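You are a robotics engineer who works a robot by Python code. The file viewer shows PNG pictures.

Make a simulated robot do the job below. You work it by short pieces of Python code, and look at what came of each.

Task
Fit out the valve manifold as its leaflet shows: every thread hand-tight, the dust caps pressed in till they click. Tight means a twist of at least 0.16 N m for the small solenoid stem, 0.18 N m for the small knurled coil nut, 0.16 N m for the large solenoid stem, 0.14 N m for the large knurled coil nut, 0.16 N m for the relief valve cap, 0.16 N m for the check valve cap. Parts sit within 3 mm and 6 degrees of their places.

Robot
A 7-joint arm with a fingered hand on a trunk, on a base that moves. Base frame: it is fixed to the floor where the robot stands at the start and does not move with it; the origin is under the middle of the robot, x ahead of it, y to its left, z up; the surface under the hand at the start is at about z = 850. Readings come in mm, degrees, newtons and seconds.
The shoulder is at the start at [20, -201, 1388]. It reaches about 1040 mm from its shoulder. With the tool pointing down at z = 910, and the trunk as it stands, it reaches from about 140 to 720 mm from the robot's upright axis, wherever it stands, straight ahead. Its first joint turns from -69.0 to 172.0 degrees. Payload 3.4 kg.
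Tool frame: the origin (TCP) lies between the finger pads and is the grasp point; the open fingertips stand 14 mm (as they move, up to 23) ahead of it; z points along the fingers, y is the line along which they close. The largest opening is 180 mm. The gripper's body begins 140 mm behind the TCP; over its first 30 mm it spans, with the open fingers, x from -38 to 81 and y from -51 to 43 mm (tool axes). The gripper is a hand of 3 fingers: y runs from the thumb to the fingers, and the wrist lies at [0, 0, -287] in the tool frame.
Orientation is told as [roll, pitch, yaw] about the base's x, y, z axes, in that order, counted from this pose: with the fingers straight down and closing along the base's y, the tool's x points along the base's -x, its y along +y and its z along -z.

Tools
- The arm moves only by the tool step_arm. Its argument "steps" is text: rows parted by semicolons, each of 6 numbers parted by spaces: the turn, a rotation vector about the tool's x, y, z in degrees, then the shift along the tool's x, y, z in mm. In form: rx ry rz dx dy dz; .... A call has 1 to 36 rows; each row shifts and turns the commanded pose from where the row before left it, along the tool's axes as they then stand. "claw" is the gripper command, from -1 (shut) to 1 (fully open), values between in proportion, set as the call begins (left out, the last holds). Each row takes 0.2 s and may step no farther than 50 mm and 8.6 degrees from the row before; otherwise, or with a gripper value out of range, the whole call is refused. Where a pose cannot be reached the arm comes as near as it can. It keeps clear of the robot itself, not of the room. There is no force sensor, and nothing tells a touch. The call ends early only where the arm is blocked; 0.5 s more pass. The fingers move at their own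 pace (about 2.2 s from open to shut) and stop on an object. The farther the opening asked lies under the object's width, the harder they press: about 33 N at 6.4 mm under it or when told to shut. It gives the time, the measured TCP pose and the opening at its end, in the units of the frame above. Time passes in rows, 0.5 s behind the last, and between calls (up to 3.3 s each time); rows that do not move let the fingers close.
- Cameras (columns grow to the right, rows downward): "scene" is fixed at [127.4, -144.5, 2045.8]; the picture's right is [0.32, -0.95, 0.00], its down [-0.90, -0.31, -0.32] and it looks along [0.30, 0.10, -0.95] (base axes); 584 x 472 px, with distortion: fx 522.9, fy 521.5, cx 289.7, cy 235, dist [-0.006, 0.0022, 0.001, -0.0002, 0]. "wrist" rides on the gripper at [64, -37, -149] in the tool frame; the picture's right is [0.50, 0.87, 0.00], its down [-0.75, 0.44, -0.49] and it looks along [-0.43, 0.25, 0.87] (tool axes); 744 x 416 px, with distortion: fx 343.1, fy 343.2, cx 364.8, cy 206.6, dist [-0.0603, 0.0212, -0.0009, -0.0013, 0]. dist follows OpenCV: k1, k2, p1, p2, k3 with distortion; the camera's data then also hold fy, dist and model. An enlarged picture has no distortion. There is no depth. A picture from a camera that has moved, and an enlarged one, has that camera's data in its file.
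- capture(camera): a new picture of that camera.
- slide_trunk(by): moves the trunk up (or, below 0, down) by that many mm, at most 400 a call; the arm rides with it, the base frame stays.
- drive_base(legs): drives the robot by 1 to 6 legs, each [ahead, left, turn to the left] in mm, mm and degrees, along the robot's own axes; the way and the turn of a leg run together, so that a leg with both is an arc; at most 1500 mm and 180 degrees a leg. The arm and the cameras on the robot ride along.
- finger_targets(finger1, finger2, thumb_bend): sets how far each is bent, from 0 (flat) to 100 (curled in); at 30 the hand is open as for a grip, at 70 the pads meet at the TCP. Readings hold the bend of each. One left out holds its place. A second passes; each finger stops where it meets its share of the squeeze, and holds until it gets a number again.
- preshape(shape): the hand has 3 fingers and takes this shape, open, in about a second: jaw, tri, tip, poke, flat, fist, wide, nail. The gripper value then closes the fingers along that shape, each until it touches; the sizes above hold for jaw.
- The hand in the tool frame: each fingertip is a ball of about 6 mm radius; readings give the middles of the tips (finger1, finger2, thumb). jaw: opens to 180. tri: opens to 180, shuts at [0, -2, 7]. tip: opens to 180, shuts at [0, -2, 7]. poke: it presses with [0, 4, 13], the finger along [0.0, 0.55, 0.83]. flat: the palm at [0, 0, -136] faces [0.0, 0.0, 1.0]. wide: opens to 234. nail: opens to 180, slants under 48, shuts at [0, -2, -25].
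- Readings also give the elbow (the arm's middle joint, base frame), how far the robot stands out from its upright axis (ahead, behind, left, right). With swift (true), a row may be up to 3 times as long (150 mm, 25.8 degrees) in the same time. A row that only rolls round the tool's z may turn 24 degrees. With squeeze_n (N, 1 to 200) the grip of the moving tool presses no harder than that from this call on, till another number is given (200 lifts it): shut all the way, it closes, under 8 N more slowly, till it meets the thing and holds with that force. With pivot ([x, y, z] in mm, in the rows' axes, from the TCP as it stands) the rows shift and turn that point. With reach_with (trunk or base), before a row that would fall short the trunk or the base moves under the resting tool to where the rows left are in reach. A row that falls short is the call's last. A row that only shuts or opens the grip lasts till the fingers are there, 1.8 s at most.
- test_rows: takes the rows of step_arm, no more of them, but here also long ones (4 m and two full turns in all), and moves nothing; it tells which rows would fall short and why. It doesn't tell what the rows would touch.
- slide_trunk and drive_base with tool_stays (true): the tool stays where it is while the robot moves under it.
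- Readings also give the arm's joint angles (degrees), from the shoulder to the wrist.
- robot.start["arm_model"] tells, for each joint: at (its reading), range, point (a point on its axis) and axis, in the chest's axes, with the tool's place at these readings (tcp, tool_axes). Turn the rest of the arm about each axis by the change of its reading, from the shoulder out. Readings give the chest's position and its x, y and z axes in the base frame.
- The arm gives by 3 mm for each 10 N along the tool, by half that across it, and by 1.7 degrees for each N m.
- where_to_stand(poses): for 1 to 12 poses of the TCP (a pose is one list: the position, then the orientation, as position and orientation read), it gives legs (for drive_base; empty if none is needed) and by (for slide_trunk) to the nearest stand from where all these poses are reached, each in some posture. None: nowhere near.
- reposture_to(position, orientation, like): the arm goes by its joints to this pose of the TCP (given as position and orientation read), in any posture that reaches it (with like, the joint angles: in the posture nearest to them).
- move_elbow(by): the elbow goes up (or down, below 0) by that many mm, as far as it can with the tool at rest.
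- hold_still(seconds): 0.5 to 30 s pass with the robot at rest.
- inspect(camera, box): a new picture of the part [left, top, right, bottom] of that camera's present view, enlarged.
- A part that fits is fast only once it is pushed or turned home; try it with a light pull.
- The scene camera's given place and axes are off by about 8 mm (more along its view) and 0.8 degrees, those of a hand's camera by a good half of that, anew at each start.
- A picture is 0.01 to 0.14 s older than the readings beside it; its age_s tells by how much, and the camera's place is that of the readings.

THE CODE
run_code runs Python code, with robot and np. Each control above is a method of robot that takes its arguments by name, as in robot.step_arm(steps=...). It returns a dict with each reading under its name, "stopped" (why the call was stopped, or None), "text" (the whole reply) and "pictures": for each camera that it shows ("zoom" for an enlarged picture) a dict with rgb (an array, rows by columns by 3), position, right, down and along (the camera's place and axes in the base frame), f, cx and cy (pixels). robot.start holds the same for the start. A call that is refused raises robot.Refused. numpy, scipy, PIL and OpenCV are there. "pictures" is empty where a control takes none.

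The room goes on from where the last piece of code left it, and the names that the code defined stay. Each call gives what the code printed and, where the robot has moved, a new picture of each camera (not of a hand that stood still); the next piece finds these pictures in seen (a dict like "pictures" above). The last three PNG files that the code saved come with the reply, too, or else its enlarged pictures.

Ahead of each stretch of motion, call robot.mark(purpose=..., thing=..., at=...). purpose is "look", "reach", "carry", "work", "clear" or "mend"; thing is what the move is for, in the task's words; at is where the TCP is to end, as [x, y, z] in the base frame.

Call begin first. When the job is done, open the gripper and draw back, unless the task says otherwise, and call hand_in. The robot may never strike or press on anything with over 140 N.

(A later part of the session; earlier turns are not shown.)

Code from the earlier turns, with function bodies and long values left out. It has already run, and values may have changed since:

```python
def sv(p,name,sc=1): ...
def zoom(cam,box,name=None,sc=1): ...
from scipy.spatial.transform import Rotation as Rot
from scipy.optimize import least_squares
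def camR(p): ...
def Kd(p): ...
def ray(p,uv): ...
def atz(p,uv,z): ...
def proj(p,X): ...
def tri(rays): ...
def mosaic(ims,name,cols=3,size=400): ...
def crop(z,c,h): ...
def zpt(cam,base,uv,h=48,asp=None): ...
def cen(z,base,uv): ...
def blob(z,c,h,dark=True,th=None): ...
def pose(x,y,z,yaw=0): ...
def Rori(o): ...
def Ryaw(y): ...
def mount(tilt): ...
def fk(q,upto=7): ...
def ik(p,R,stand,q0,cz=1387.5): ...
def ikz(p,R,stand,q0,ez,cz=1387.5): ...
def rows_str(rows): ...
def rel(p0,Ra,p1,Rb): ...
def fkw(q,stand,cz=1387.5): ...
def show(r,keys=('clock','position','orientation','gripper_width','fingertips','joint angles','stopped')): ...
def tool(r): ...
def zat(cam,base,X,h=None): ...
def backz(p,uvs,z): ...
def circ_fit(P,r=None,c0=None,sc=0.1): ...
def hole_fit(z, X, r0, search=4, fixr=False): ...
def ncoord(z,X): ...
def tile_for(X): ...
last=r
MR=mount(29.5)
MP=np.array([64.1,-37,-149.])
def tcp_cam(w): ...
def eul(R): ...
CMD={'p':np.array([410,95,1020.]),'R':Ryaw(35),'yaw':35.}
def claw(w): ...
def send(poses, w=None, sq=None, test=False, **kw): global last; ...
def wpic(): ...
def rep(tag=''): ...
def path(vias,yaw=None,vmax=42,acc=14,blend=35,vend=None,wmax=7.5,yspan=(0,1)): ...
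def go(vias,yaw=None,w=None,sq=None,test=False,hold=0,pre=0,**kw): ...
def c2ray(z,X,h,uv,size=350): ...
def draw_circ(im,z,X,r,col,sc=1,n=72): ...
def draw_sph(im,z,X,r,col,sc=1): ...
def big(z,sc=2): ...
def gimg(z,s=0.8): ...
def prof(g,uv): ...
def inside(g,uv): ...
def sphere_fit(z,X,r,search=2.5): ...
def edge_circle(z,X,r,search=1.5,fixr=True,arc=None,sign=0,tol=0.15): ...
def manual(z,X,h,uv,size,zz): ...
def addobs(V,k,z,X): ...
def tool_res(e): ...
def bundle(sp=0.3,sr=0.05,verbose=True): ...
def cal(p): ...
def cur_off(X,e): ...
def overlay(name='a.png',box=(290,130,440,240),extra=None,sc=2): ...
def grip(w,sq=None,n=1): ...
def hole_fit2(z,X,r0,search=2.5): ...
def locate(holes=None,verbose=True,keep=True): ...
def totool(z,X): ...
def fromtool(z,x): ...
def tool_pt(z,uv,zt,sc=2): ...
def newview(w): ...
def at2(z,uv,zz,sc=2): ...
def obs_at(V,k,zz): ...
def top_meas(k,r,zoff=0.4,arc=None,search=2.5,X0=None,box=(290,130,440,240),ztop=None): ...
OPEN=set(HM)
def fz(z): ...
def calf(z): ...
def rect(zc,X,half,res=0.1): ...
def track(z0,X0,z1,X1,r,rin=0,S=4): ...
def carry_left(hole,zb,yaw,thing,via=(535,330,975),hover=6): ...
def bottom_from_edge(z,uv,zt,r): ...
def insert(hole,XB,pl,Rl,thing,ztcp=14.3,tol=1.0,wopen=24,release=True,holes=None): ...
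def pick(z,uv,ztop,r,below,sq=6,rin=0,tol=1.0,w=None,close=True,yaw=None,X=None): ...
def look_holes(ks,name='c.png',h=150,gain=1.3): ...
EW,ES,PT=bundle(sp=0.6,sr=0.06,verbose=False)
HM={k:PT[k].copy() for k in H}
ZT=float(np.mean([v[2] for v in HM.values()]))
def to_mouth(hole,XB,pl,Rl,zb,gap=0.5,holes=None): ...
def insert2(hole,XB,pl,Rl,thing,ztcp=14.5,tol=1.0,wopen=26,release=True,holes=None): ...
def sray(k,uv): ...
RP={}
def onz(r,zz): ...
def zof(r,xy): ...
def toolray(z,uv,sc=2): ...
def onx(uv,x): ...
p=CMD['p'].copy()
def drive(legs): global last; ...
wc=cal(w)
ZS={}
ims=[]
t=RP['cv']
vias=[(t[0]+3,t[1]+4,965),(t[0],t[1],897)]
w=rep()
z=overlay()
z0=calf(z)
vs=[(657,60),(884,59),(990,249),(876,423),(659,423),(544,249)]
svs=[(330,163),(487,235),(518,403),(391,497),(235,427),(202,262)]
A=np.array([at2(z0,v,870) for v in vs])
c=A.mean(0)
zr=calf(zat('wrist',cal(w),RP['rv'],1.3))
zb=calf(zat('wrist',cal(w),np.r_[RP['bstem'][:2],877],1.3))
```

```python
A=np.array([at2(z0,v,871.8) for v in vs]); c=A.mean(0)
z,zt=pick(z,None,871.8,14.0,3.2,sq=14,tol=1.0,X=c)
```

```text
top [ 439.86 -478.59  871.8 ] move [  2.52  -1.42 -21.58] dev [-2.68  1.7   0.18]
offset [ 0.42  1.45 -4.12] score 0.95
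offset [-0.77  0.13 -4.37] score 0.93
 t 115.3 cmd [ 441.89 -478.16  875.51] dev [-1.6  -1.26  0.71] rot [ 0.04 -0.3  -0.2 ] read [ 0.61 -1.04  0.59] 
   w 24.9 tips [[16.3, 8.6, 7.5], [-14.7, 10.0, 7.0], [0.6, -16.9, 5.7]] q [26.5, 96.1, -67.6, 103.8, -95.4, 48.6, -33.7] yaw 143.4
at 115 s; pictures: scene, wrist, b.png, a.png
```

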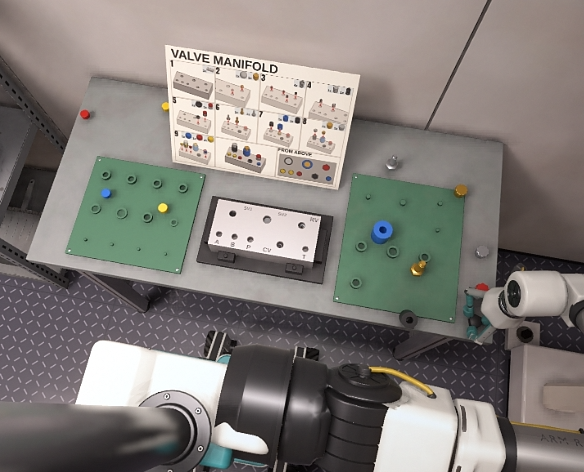

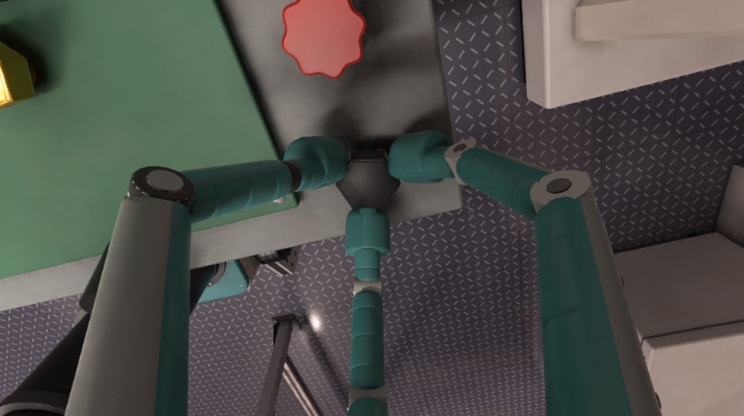

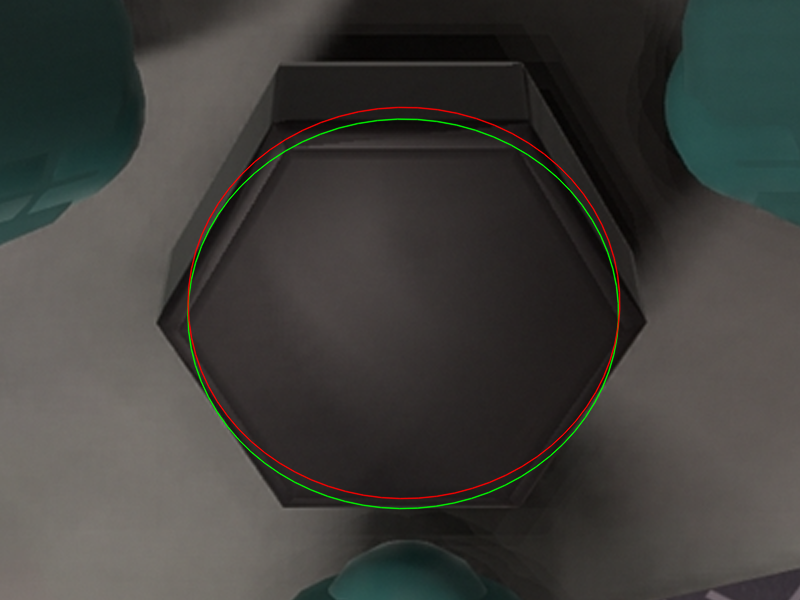

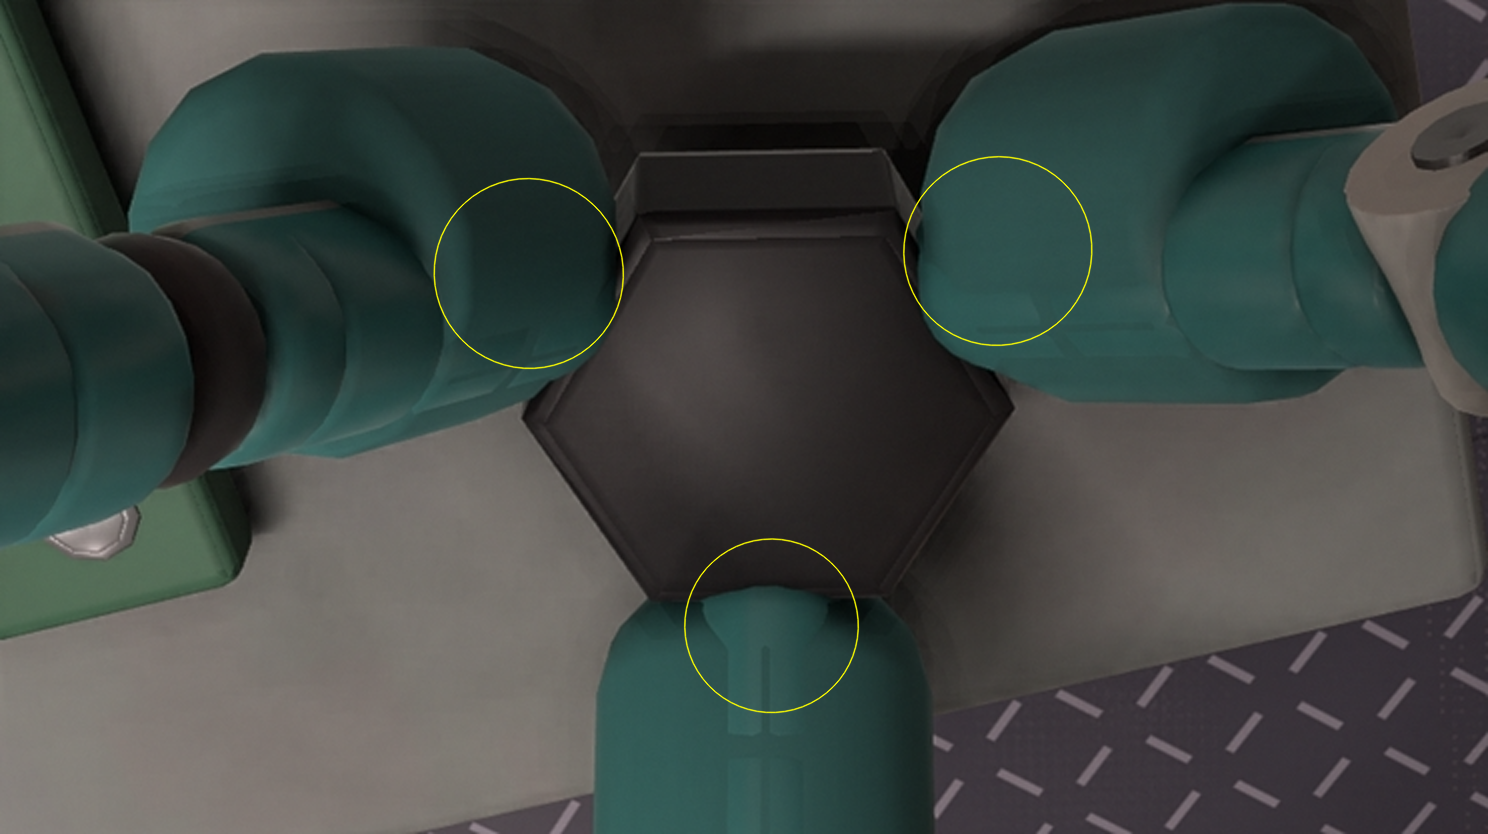

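```python
def toolcam():
    Rc=MR@Rot.from_rotvec(np.radians(EW[3:])).as_matrix(); return MP+MR@EW[:3],Rc
def tproj(z,P,sc=2):
    o,Rc=toolcam(); c=(np.atleast_2d(P)-o)@Rc; return (np.c_[z['f']*c[:,0]/c[:,2]+z['cx'],z['f']*c[:,1]/c[:,2]+z['cy']]+0.5)*sc-0.5
def hexpose(z,top,bot,zt0,r=15.9,h=9.8,szt=0.6,a0=None):
    """top/bot: dict vertex index (0=near left, clockwise in the picture) -> pixel in the 2x overlay"""
    def pts(x):
        R=Rot.from_rotvec(np.radians([x[3],x[4],0])).as_matrix(); f=lambda i,d: x[:3]+R@np.array([x[6]*np.cos(np.radians(x[5]+60*i)),x[6]*np.sin(np.radians(x[5]+60*i)),d])
        return np.array([f(i,0) for i in top]+[f(i,h) for i in bot]),R
    uv=np.array(list(top.values())+list(bot.values()),float)
    s=least_squares(lambda x:np.r_[((tproj(z,pts(x)[0])-uv)/1.5).ravel(),(x[2]-zt0)/szt,(x[6]-r)/0.08],[0,0,zt0,0,0,-60 if a0 is None else a0,r])
    x=s.x; ax=pts(x)[1][:,2]; print('hex centre',x[:3],'tilt',x[3:5],'angle %.1f r %.2f cost %.1f'%(x[5],x[6],s.cost)); return x[:3],ax,x[5]
c,ax,a=hexpose(z,dict(enumerate([(636,214),(897,209),(1014,408),(888,596),(650,600),(523,417)])),{0:(640,153),1:(883,149)},4.3)
XB=c+ax*21; print(XB)
t=HM['CV']; p=CMD['p'].copy(); YW=332
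t2=t-Ryaw(YW)@np.r_[XB[:2],0]
vias=[(p[0],p[1],972),(t2[0],t2[1]-3,975),(t2[0],t2[1],ZT+25.3+5)]
poses,_=path(vias,YW,blend=45,acc=10,vend=7,wmax=8.6,yspan=(0.06,0.94)); print(len(poses))
print(send(poses,test=True))
```

```text
hex centre [0.76 0.65 3.43] tilt [1.58 0.21] angle -60.7 r 15.99 cost 10.6
[ 0.83  0.08 24.42]
28
every row is in reach
fingertips at the last pose, as now bent (base frame): [[446.0, 3.0, 947.0], [474.0, -11.0, 947.0], [448.0, -28.0, 948.0]]
at 115 s; pictures: scene, wrist
```

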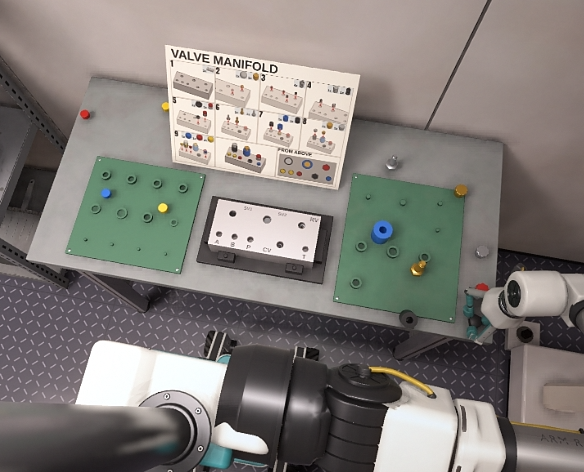

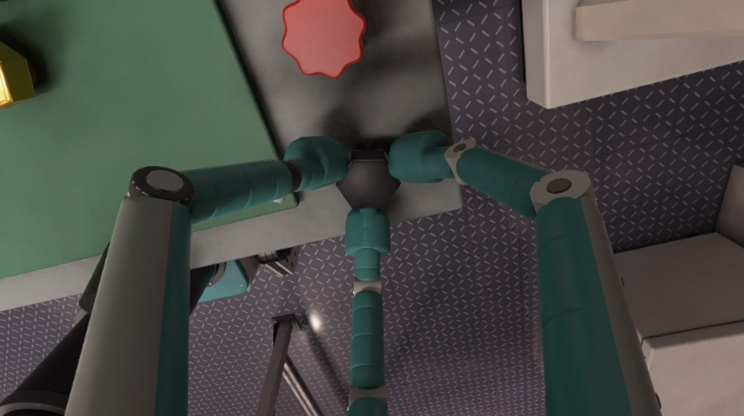

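```python
ZRV=calf(zat('wrist',cal(wpic()),RP['rv'],1.3))
robot.mark(purpose='carry',thing='check valve cap',at=[float(t[0]),float(t[1]),ZT+16])
send(poses); CMD['yaw']=YW
w=rep(); print(last['elbow'],[l for l in last['text'].split('\n') if 'turn' in l]); pl,Rl=locate(); z=overlay()
```

```text
t 121.3 cmd [455.65 -11.64 952.98] dev [-1.26 -1.06  2.53] rot [ 0.01 -0.08 -0.09] read [-1.05 -0.56  2.72] 
   w 23.6 tips [[15.0, 8.6, 7.0], [-15.3, 8.6, 6.8], [-0.4, -17.3, 7.0]] q [58.0, 35.5, -75.3, 115.8, -115.7, 96.6, -158.3] yaw 332
[447.4, -365.4, 1219.5] ["joints allow a turn about the tool's z of: [340.0, -20.0]"]
locate {'A': 78, 'B': 85, 'RV': 76, 'SV2': 81} corr [-0.45  0.07  0.04 -0.01 -0.    0.08] sd [0.12 0.1  0.13] cost 0.6 
   true-cmd [-1.71 -0.99  2.57] rot [-0.   -0.09 -0.  ]
at 121 s; pictures: scene, wrist, a.png
```

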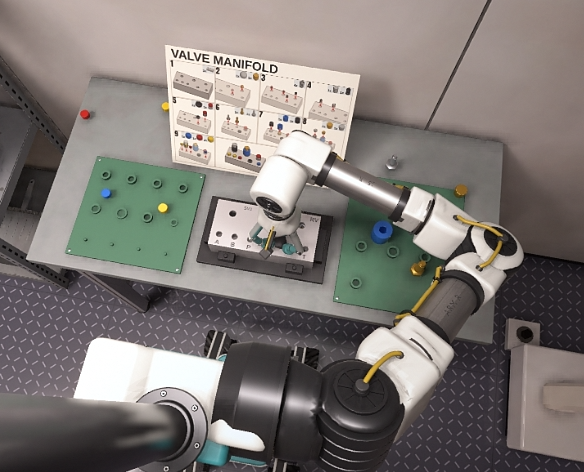

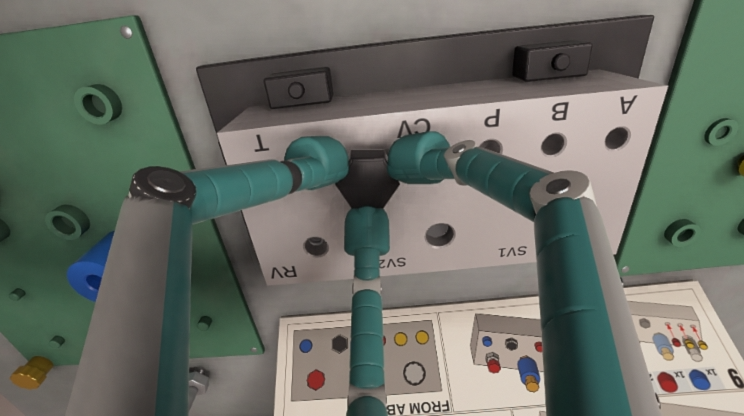

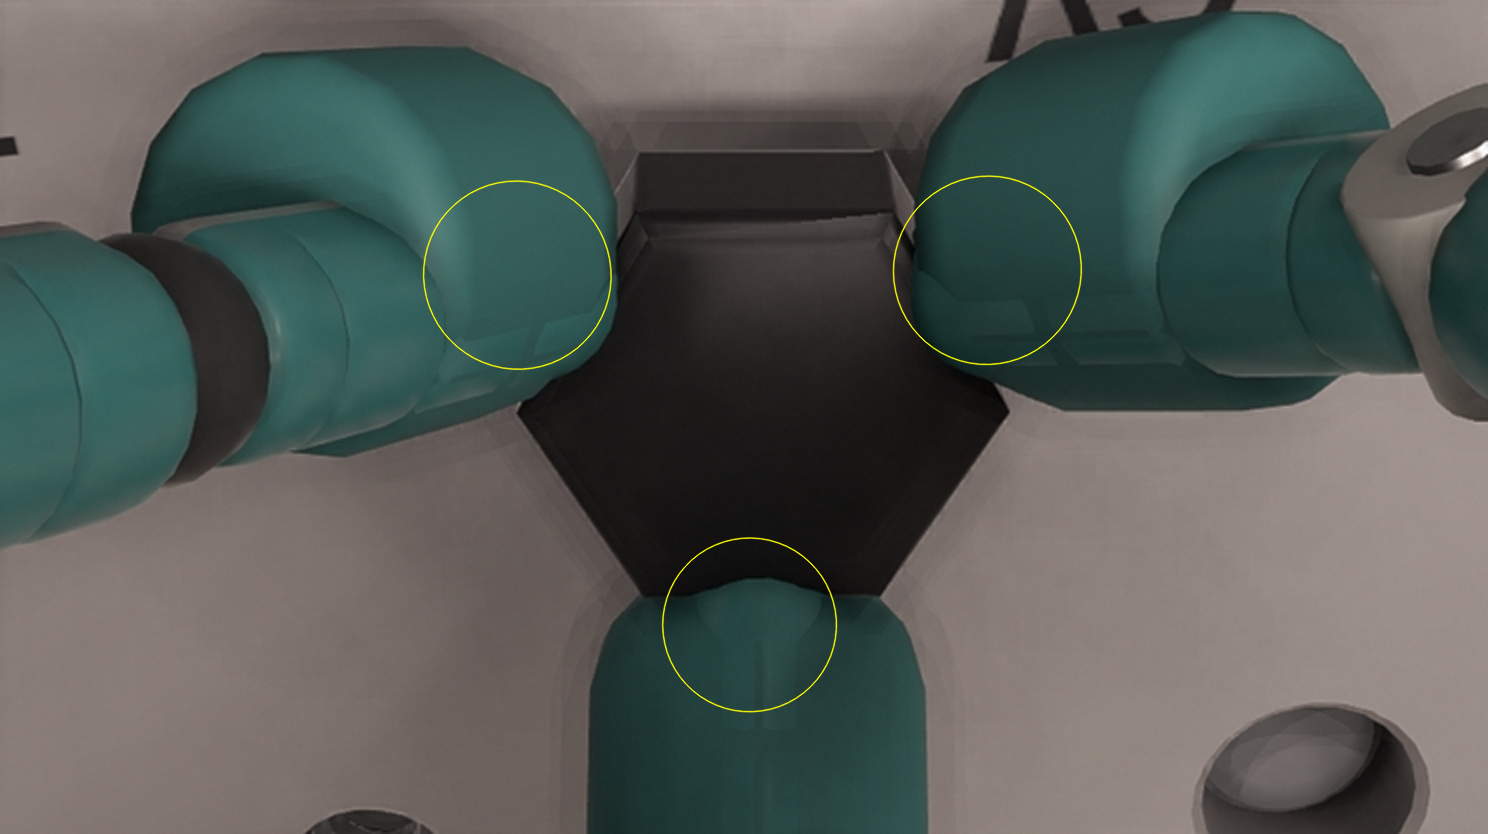

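```python
c,ax,a=hexpose(z,dict(enumerate([(635,212),(892,213),(1009,411),(881,596),(644,597),(517,411)])),{0:(640,152),1:(885,151)},4.0,r=15.95)
XB=c+ax*21; print(XB)
OPEN-={'CV'}
pl,Rl,e=to_mouth('CV',XB,pl,Rl,XB[2],gap=0.5)
d=np.r_[-e[:2],0]; p=CMD['p'].copy()
go([p+d+[0,0,-1],p+d+[0,0,-e[2]-4]],vmax=2.5,acc=2,blend=1)
pl,Rl=locate(); print('plug',pl+Rl@XB-HM['CV']); rep(); z=overlay()
```

```text
hex centre [0.53 0.4  3.62] tilt [0.57 1.2 ] angle -60.2 r 15.98 cost 4.4
[ 0.97  0.2  24.62]
move [ 1.31  0.57 -7.75]
locate {'A': 78, 'B': 80, 'RV': 73, 'SV2': 74} corr [ 0.5   0.57 -0.59 -0.04 -0.02  0.14] sd [0.11 0.09 0.13] cost 1.3 
   true-cmd [-1.64 -0.65  1.05] rot [ 0.04 -0.07 -0.06]
err [-0.37  0.11 -1.02]
locate {'A': 78, 'B': 82, 'RV': 79, 'SV2': 78} corr [-0.64  0.26  0.08 -0.01  0.01  0.05] sd [0.11 0.09 0.12] cost 0.6 
   true-cmd [-1.69 -0.81  1.93] rot [ 0.09 -0.14 -0.08]
plug [-0.02 -0.14 -3.12]
 t 123.5 cmd [457.32 -11.18 942.25] dev [-1.06 -1.06  1.85] rot [ 0.09 -0.15 -0.13] read [-1.02 -1.12  2.75] 
   w 23.5 tips [[15.7, 8.5, 6.8], [-14.8, 10.3, 6.9], [-0.4, -17.3, 7.0]] q [57.3, 35.5, -76.0, 114.8, -116.7, 95.4, -158.9] yaw 332
at 123 s; pictures: scene, wrist, a.png
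```

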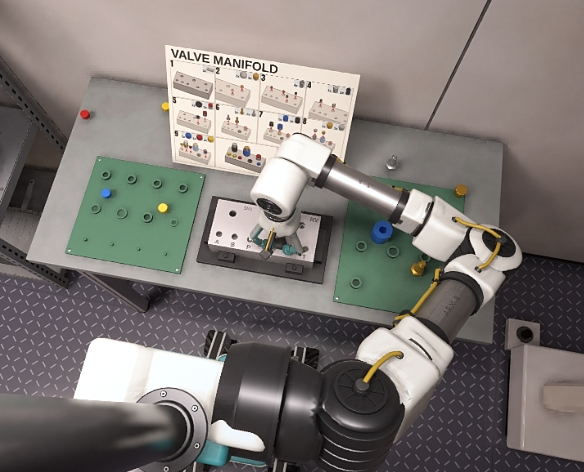

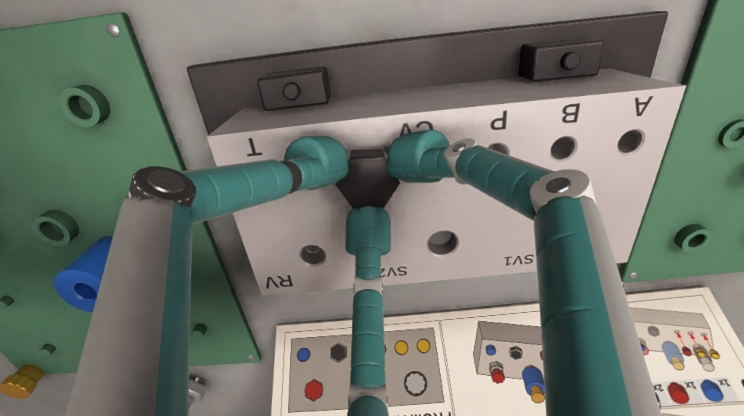

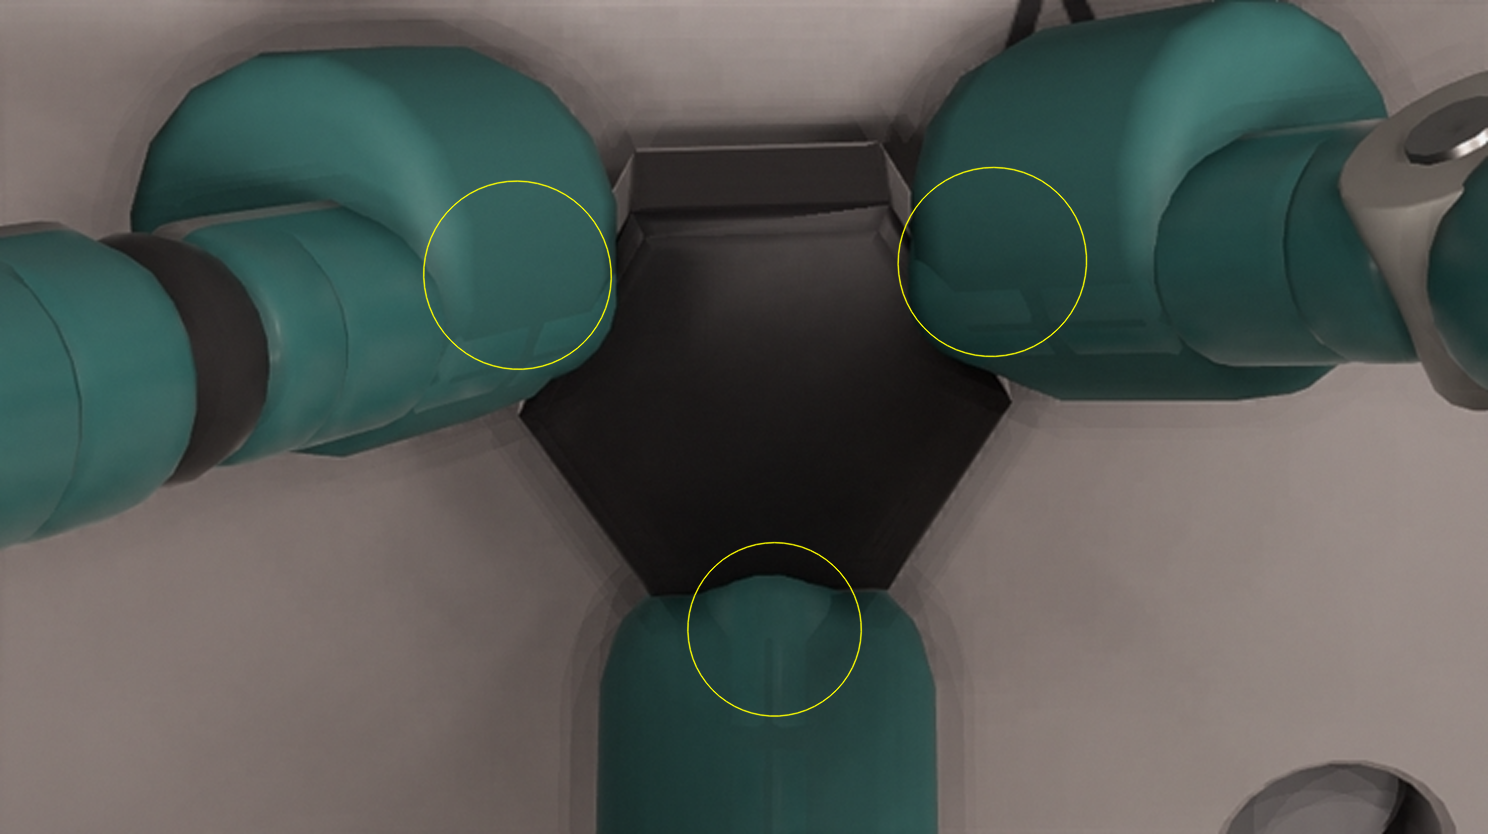

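```python
go([CMD['p']+[0,0,-4.5]],vmax=2,acc=2)
pl,Rl=locate(); print('plug',pl+Rl@XB-HM['CV']); rep(); z=overlay()
```

```text
locate {'A': 76, 'B': 82, 'RV': 72, 'SV2': 80} corr [-0.66  0.01 -0.9  -0.03 -0.01  0.06] sd [0.1  0.09 0.13] cost 0.9 
   true-cmd [-1.6  -0.64  4.31] rot [ 0.09 -0.05 -0.03]
plug [ 0.03  0.03 -5.24]
 t 124.4 cmd [457.32 -11.18 937.75] dev [-0.94 -0.65  5.21] rot [ 0.12 -0.04 -0.1 ] read [-1.82 -1.12  4.35] 
   w 23.8 tips [[15.7, 8.5, 6.8], [-14.6, 9.5, 6.9], [-0.4, -17.3, 7.0]] q [57.1, 35.5, -76.1, 114.5, -116.9, 95.1, -159.1] yaw 332
at 124 s; pictures: scene, wrist, a.png
```

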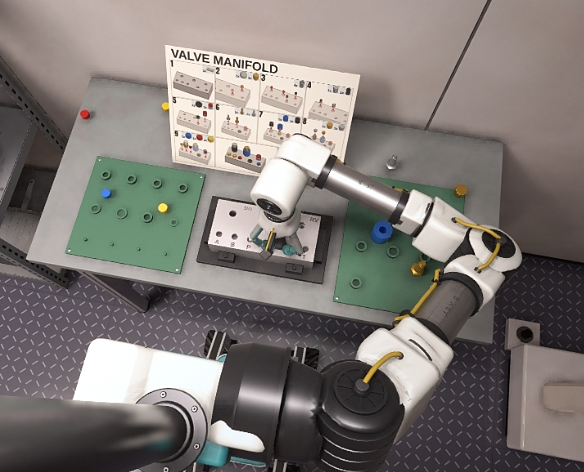

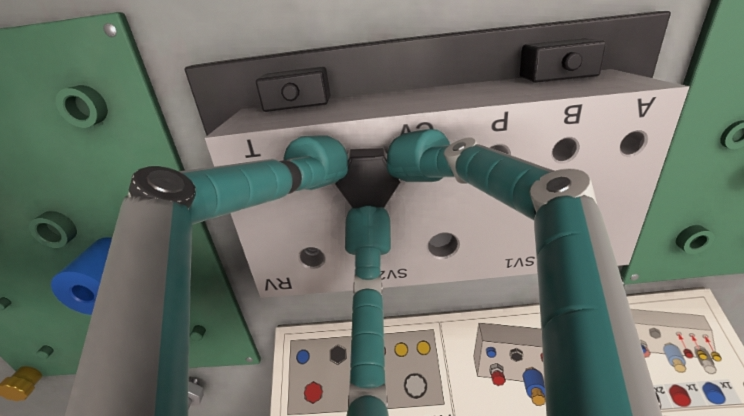

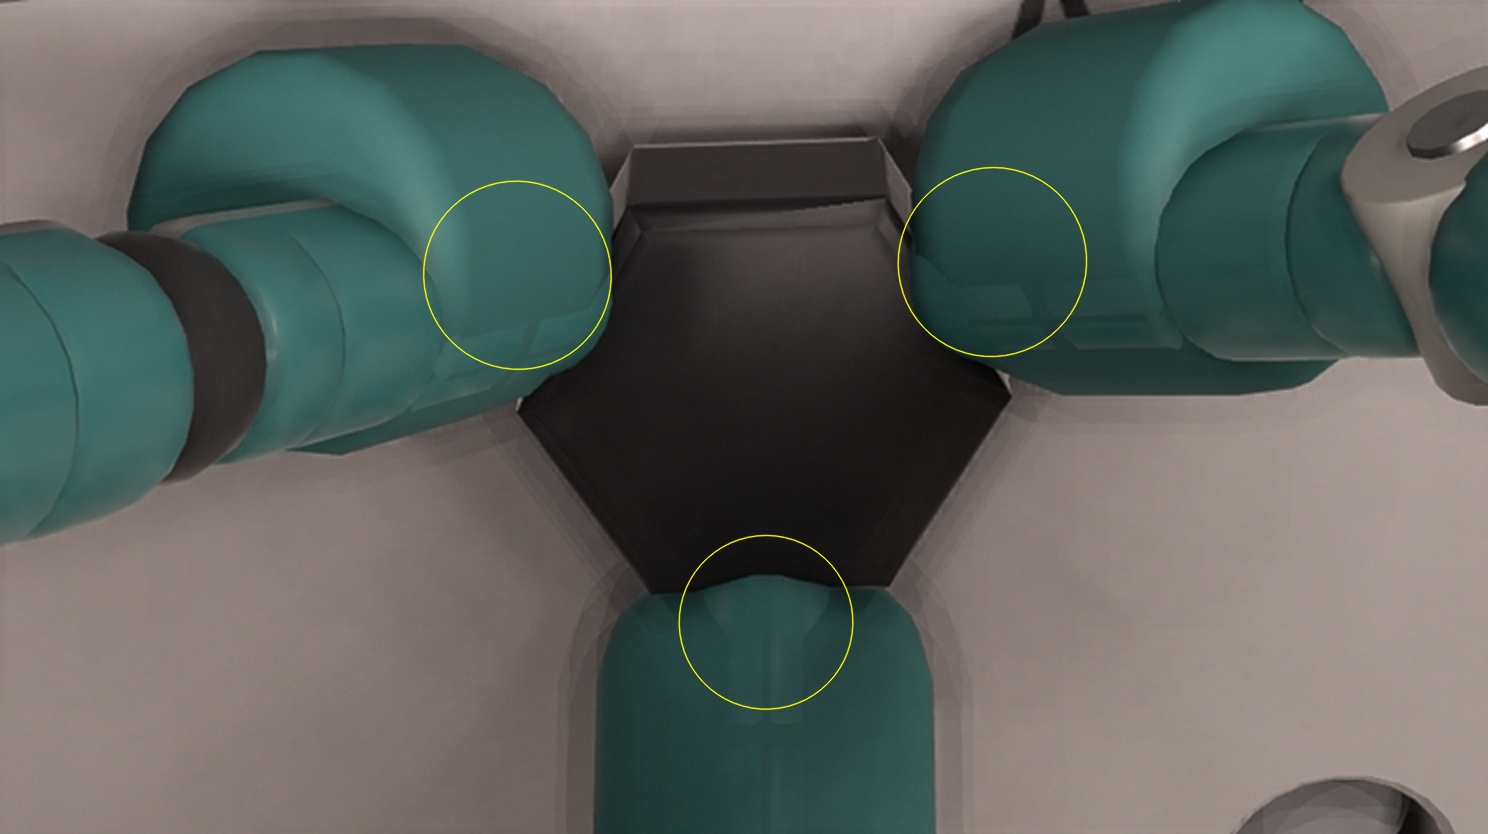

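```python
def turn(deg,dz,xc,step=20,w=None,sq=None,axis=None,hold=0,ramp=True):
    """clockwise (deg>0) about the vertical through the tool point xc"""
    c=CMD['p']+CMD['R']@np.r_[xc[:2],0]; c1=c.copy()
    if axis is not None: c1[:2]=axis[:2]
    n=1
    while True:
        k=np.arange(n); vv=np.minimum(step,np.minimum(step*0.5*(k+1),step*0.5*(n-k))) if ramp else np.full(n,step)
        if vv.sum()>=abs(deg): break
        n+=1
    f=np.cumsum(vv)/vv.sum(); y0=CMD['yaw']; poses=[]
    for i,a in enumerate(f):
        R=Ryaw(y0-deg*a); cc=c+(c1-c)*min(1,(i+1)/2); poses.append((cc-R@np.r_[xc[:2],0]+[0,0,dz*a],R))
    r=send(poses+[poses[-1]]*hold,w,sq); CMD['yaw']=y0-deg; return r
robot.mark(purpose='work',thing='check valve cap',at=[float(HM['CV'][0]),float(HM['CV'][1]),ZT+14])
XC=np.array([0.9,0.2])
try: turn(120,-0.5,XC,step=18)
except robot.Refused as e: print('refused',e)
pl,Rl=locate(); print('tcp',pl-HM['CV']); rep(); z=overlay()
```

```text
locate {'P': 90, 'T': 90, 'SV2': 90} corr [ 0.65  1.03  0.63  0.1  -0.    0.14] sd [0.06 0.06 0.18] cost 2.6 
   true-cmd [-1.19 -0.79  3.85] rot [ 0.11 -0.04  0.11]
tcp [-0.38 -0.49 18.42]
 t 126.6 cmd [455.75 -10.89 937.25] dev [-1.84 -1.82  3.22] rot [ 0.01 -0.04 -0.03] read [-1.35 -0.11  3.85] 
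   w 24.6 tips [[15.2, 8.7, 5.9], [-14.5, 8.9, 7.0], [-0.4, -17.3, 7.0]] q [46.8, 33.3, -64.0, 115.1, -122.9, 103.1, -44.2] yaw 212
at 127 s; pictures: scene, wrist, a.png
```

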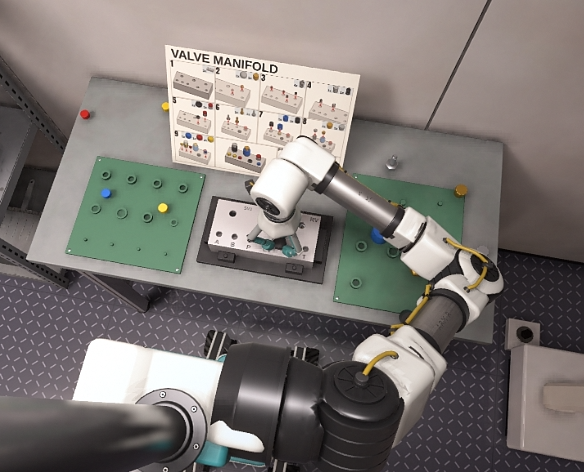

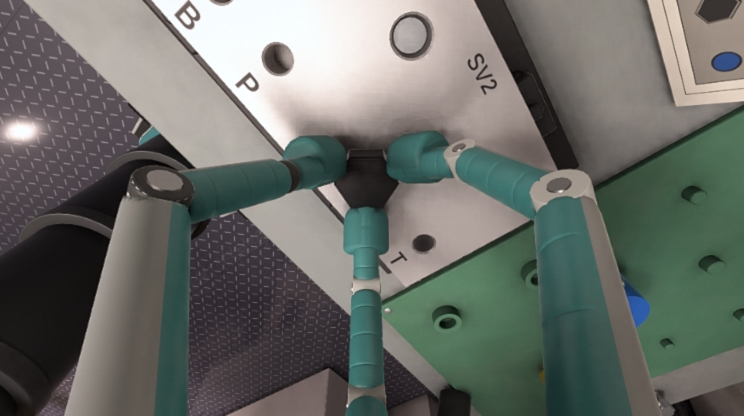

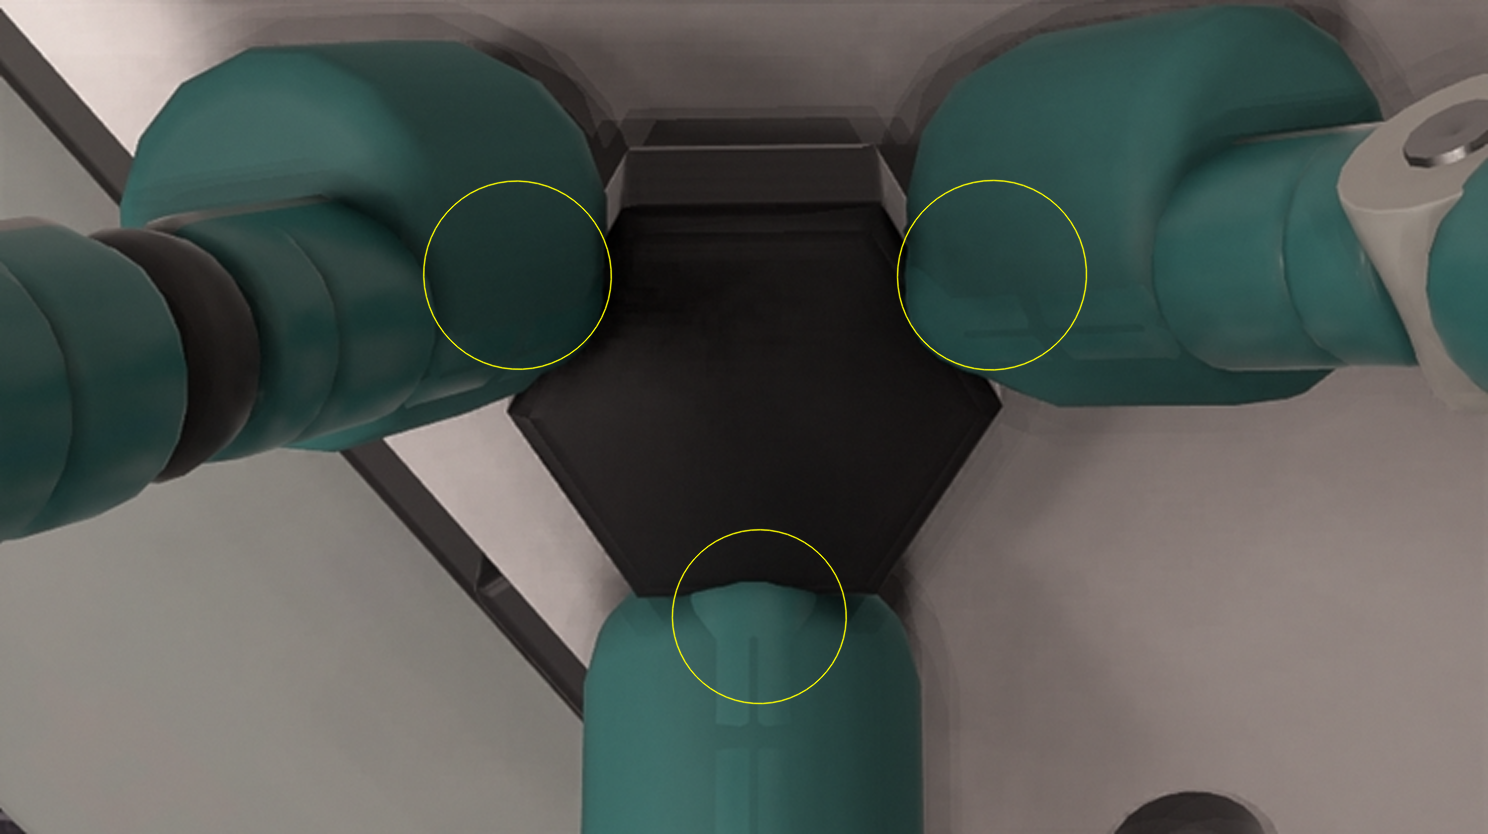

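```python
turn(205,-1.5,XC,step=22)
pl,Rl=locate(); print('tcp',pl-HM['CV']); rep(); z=overlay(); print([l for l in last['text'].split('\n') if 'turn' in l])
```

```text
locate {'P': 81, 'B': 80, 'SV1': 73, 'T': 85, 'RV': 59, 'SV2': 47} corr [-0.72  0.01  0.01  0.01 -0.04  0.14] sd [0.08 0.06 0.13] cost 1.5 
   true-cmd [-1.54 -0.79  4.07] rot [-0.01  0.03  0.27]
tcp [ 1.05 -0.28 17.14]
 t 129.2 cmd [457.54 -10.67 935.75] dev [-0.82 -0.79  4.06] rot [-0.01  0.07  0.13] read [-1.24 -1.03  4.45] 
   w 25.3 tips [[15.2, 9.0, 6.5], [-14.2, 8.5, 6.8], [0.1, -16.9, 6.2]] q [44.2, 32.3, -60.9, 114.9, -124.8, 105.1, 158.9] yaw 7
["joints allow a turn about the tool's z of: [20.0, -340.0]"]
at 129 s; pictures: scene, wrist, a.png
```

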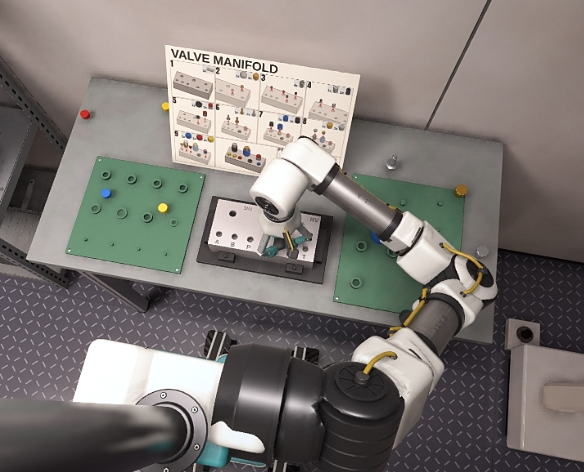

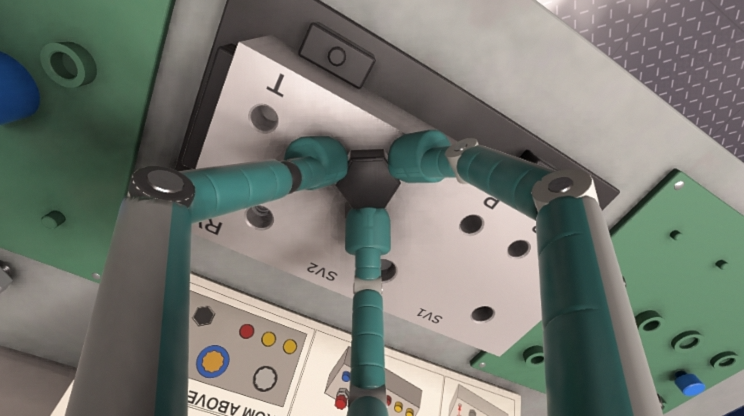

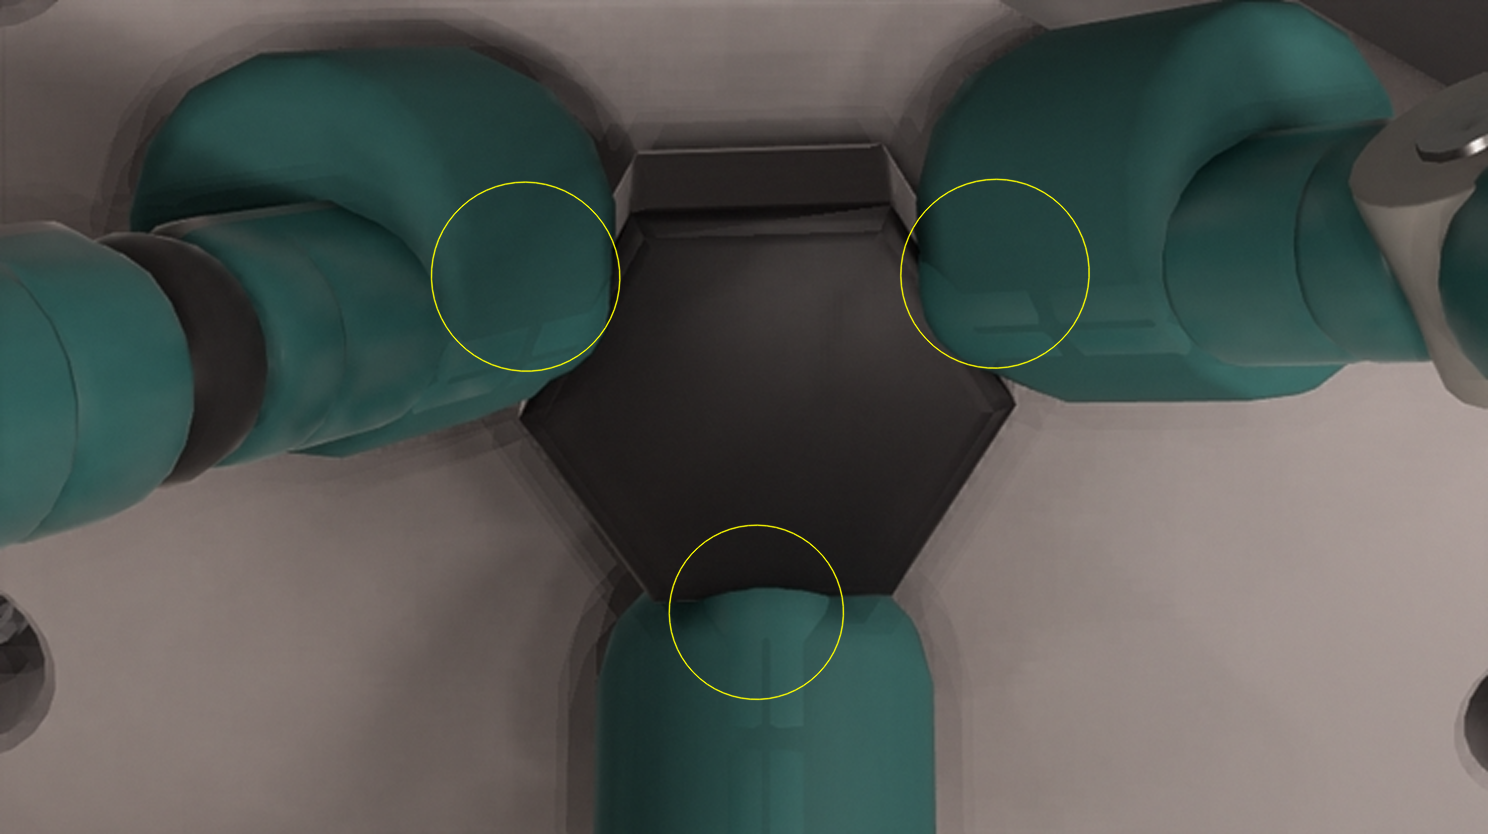

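```python
def hexworld(z,top,hole,pl,Rl):
    o,Rc=toolcam(); best=None
    def pts(zz):
        out=[]
        for uv in top:
            u=(np.array(uv,float)+0.5)/2-0.5; v=Rl@Rc@np.array([(u[0]-z['cx'])/z['f'],(u[1]-z['cy'])/z['f'],1]); oo=pl+Rl@o; out.append(oo+v*(zz-oo[2])/v[2])
        return np.array(out)
    zs=np.arange(ZT,ZT+70,0.05); e=[np.linalg.norm(pts(q).mean(0)[:2]-HM[hole][:2]) for q in zs]; zz=zs[np.argmin(e)]; P=pts(zz); c=P.mean(0)
    a=np.angle(np.mean(np.exp(6j*np.arctan2((P-c)[:,1],(P-c)[:,0]))))/6
    print('edge above top %.2f lateral %.2f r %.2f angle %.1f'%(zz-ZT,min(e),np.linalg.norm(P-c,axis=1).mean(),np.degrees(a)%60)); return zz-ZT,np.degrees(a)%60
hexworld(z,[(634,212),(891,205),(1016,405),(892,596),(655,602),(520,417)],'CV',pl,Rl)
OFF=np.array([-1.45,-0.75,1.9])   # true minus commanded, free of load
def rewind(deg,hole,ztrue,wopen,xc=(0,0),step=23,top=None):
    """open, turn back by deg, end with the TCP ztrue above the manifold's top"""
    c=CMD['p'].copy(); tgt=HM[hole]+[0,0,ztrue]-OFF; y0=CMD['yaw']; n=1
    while True:
        k=np.arange(n); vv=np.minimum(step,np.minimum(step*0.5*(k+1),step*0.5*(n-k)))
        if vv.sum()>=deg: break
        n+=1
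    f=np.cumsum(vv)/vv.sum(); poses=[(CMD['p'],CMD['R'])]
    for i,a in enumerate(f):
        R=Ryaw(y0+deg*a); poses.append((c+(tgt-R@np.r_[xc[:2],0]-c)*min(1,(i+1)/2),R))
    send(poses,wopen); CMD['yaw']=y0+deg
rewind(300,'CV',17.3,38,xc=(0.3,0.3))
pl,Rl=locate(); print('tcp',pl-HM['CV']); rep(); z=overlay()
```

```text
edge above top 14.40 lateral 0.08 r 15.96 angle 9.0
locate {'A': 72, 'P': 87, 'B': 90, 'SV1': 78, 'T': 81, 'SV2': 82} corr [ 0.05  0.93 -1.22  0.01  0.   -0.07] sd [0.06 0.06 0.09] cost 1.4 
   true-cmd [-0.51  0.21  2.14] rot [ 0.06 -0.21  0.11]
tcp [ 0.88  0.54 17.54]
 t 133.8 cmd [456.34 -10.86 938.08] dev [-0.56 -0.72  3.35] rot [ 0.05 -0.22  0.18] read [-1.14  0.56  2.82] 
   w 39.9 tips [[22.6, 12.4, 6.2], [-22.1, 13.3, 6.8], [0.3, -24.8, 7.1]] q [77.0, 34.6, -99.7, 113.8, -107.5, 79.1, -127.0] yaw 307
at 134 s; pictures: scene, wrist, a.png
```

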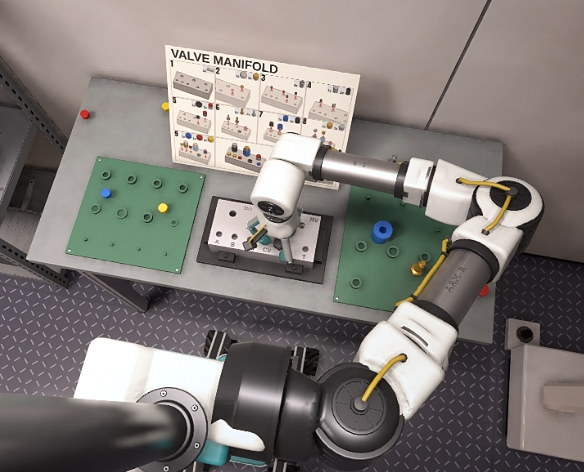

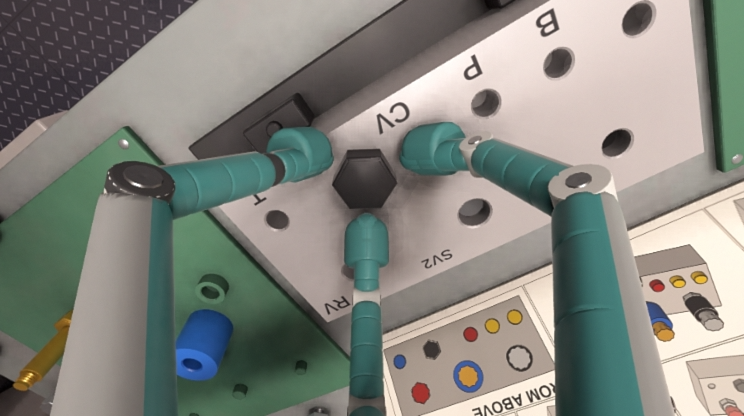

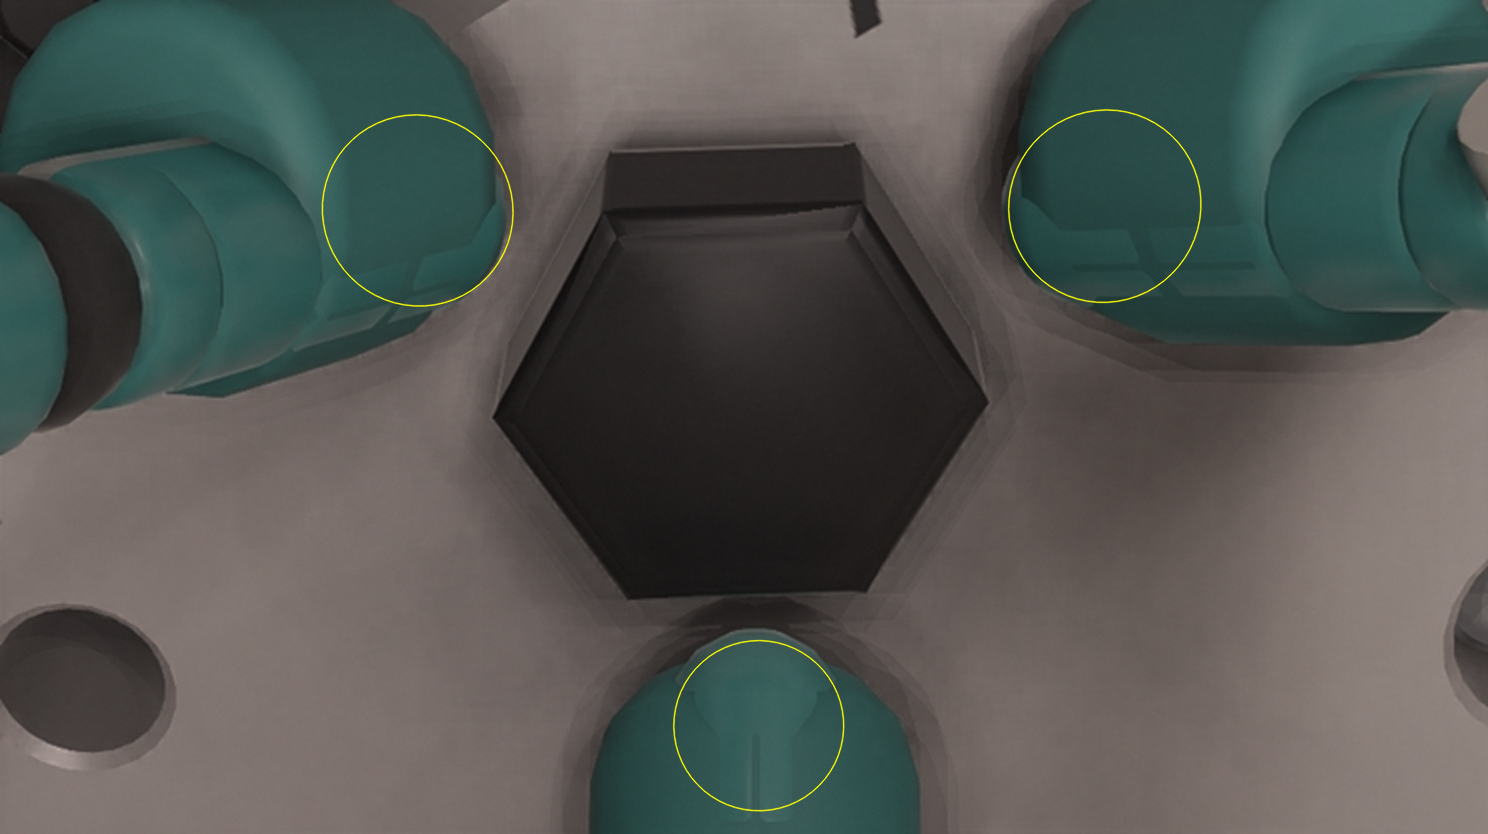

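```python
hexworld(z,[(605,212),(863,204),(989,402),(866,591),(628,599),(493,416)],'CV',pl,Rl)
XC=np.array([0.3,0.0])
grip(0,14)
turn(298,-2.0,XC,step=22,axis=HM['CV']-OFF)
pl,Rl=locate(); print('tcp',pl-HM['CV']); rep(); z=overlay()
```

```text
edge above top 14.35 lateral 0.03 r 15.95 angle 9.0
locate {'P': 84, 'B': 79, 'SV1': 72, 'T': 82, 'RV': 57} corr [ 0.39 -1.91 -0.7  -0.04 -0.03  0.08] sd [0.07 0.06 0.13] cost 2.0 
   true-cmd [-1.04  0.02  2.23] rot [ 0.24 -0.11 -0.07]
tcp [ 0.7   0.82 15.63]
 t 138.5 cmd [456.7  -10.39 936.08] dev [-1.44  1.93  2.93] rot [ 0.28 -0.08 -0.15] read [-0.4  -0.71  3.22] 
   w 26.3 tips [[14.1, 9.0, 6.5], [-14.3, 9.2, 7.1], [0.6, -17.9, 5.8]] q [43.8, 32.4, -60.8, 115.2, -125.2, 104.9, 157.2] yaw 9
at 138 s; pictures: scene, wrist, a.png
```

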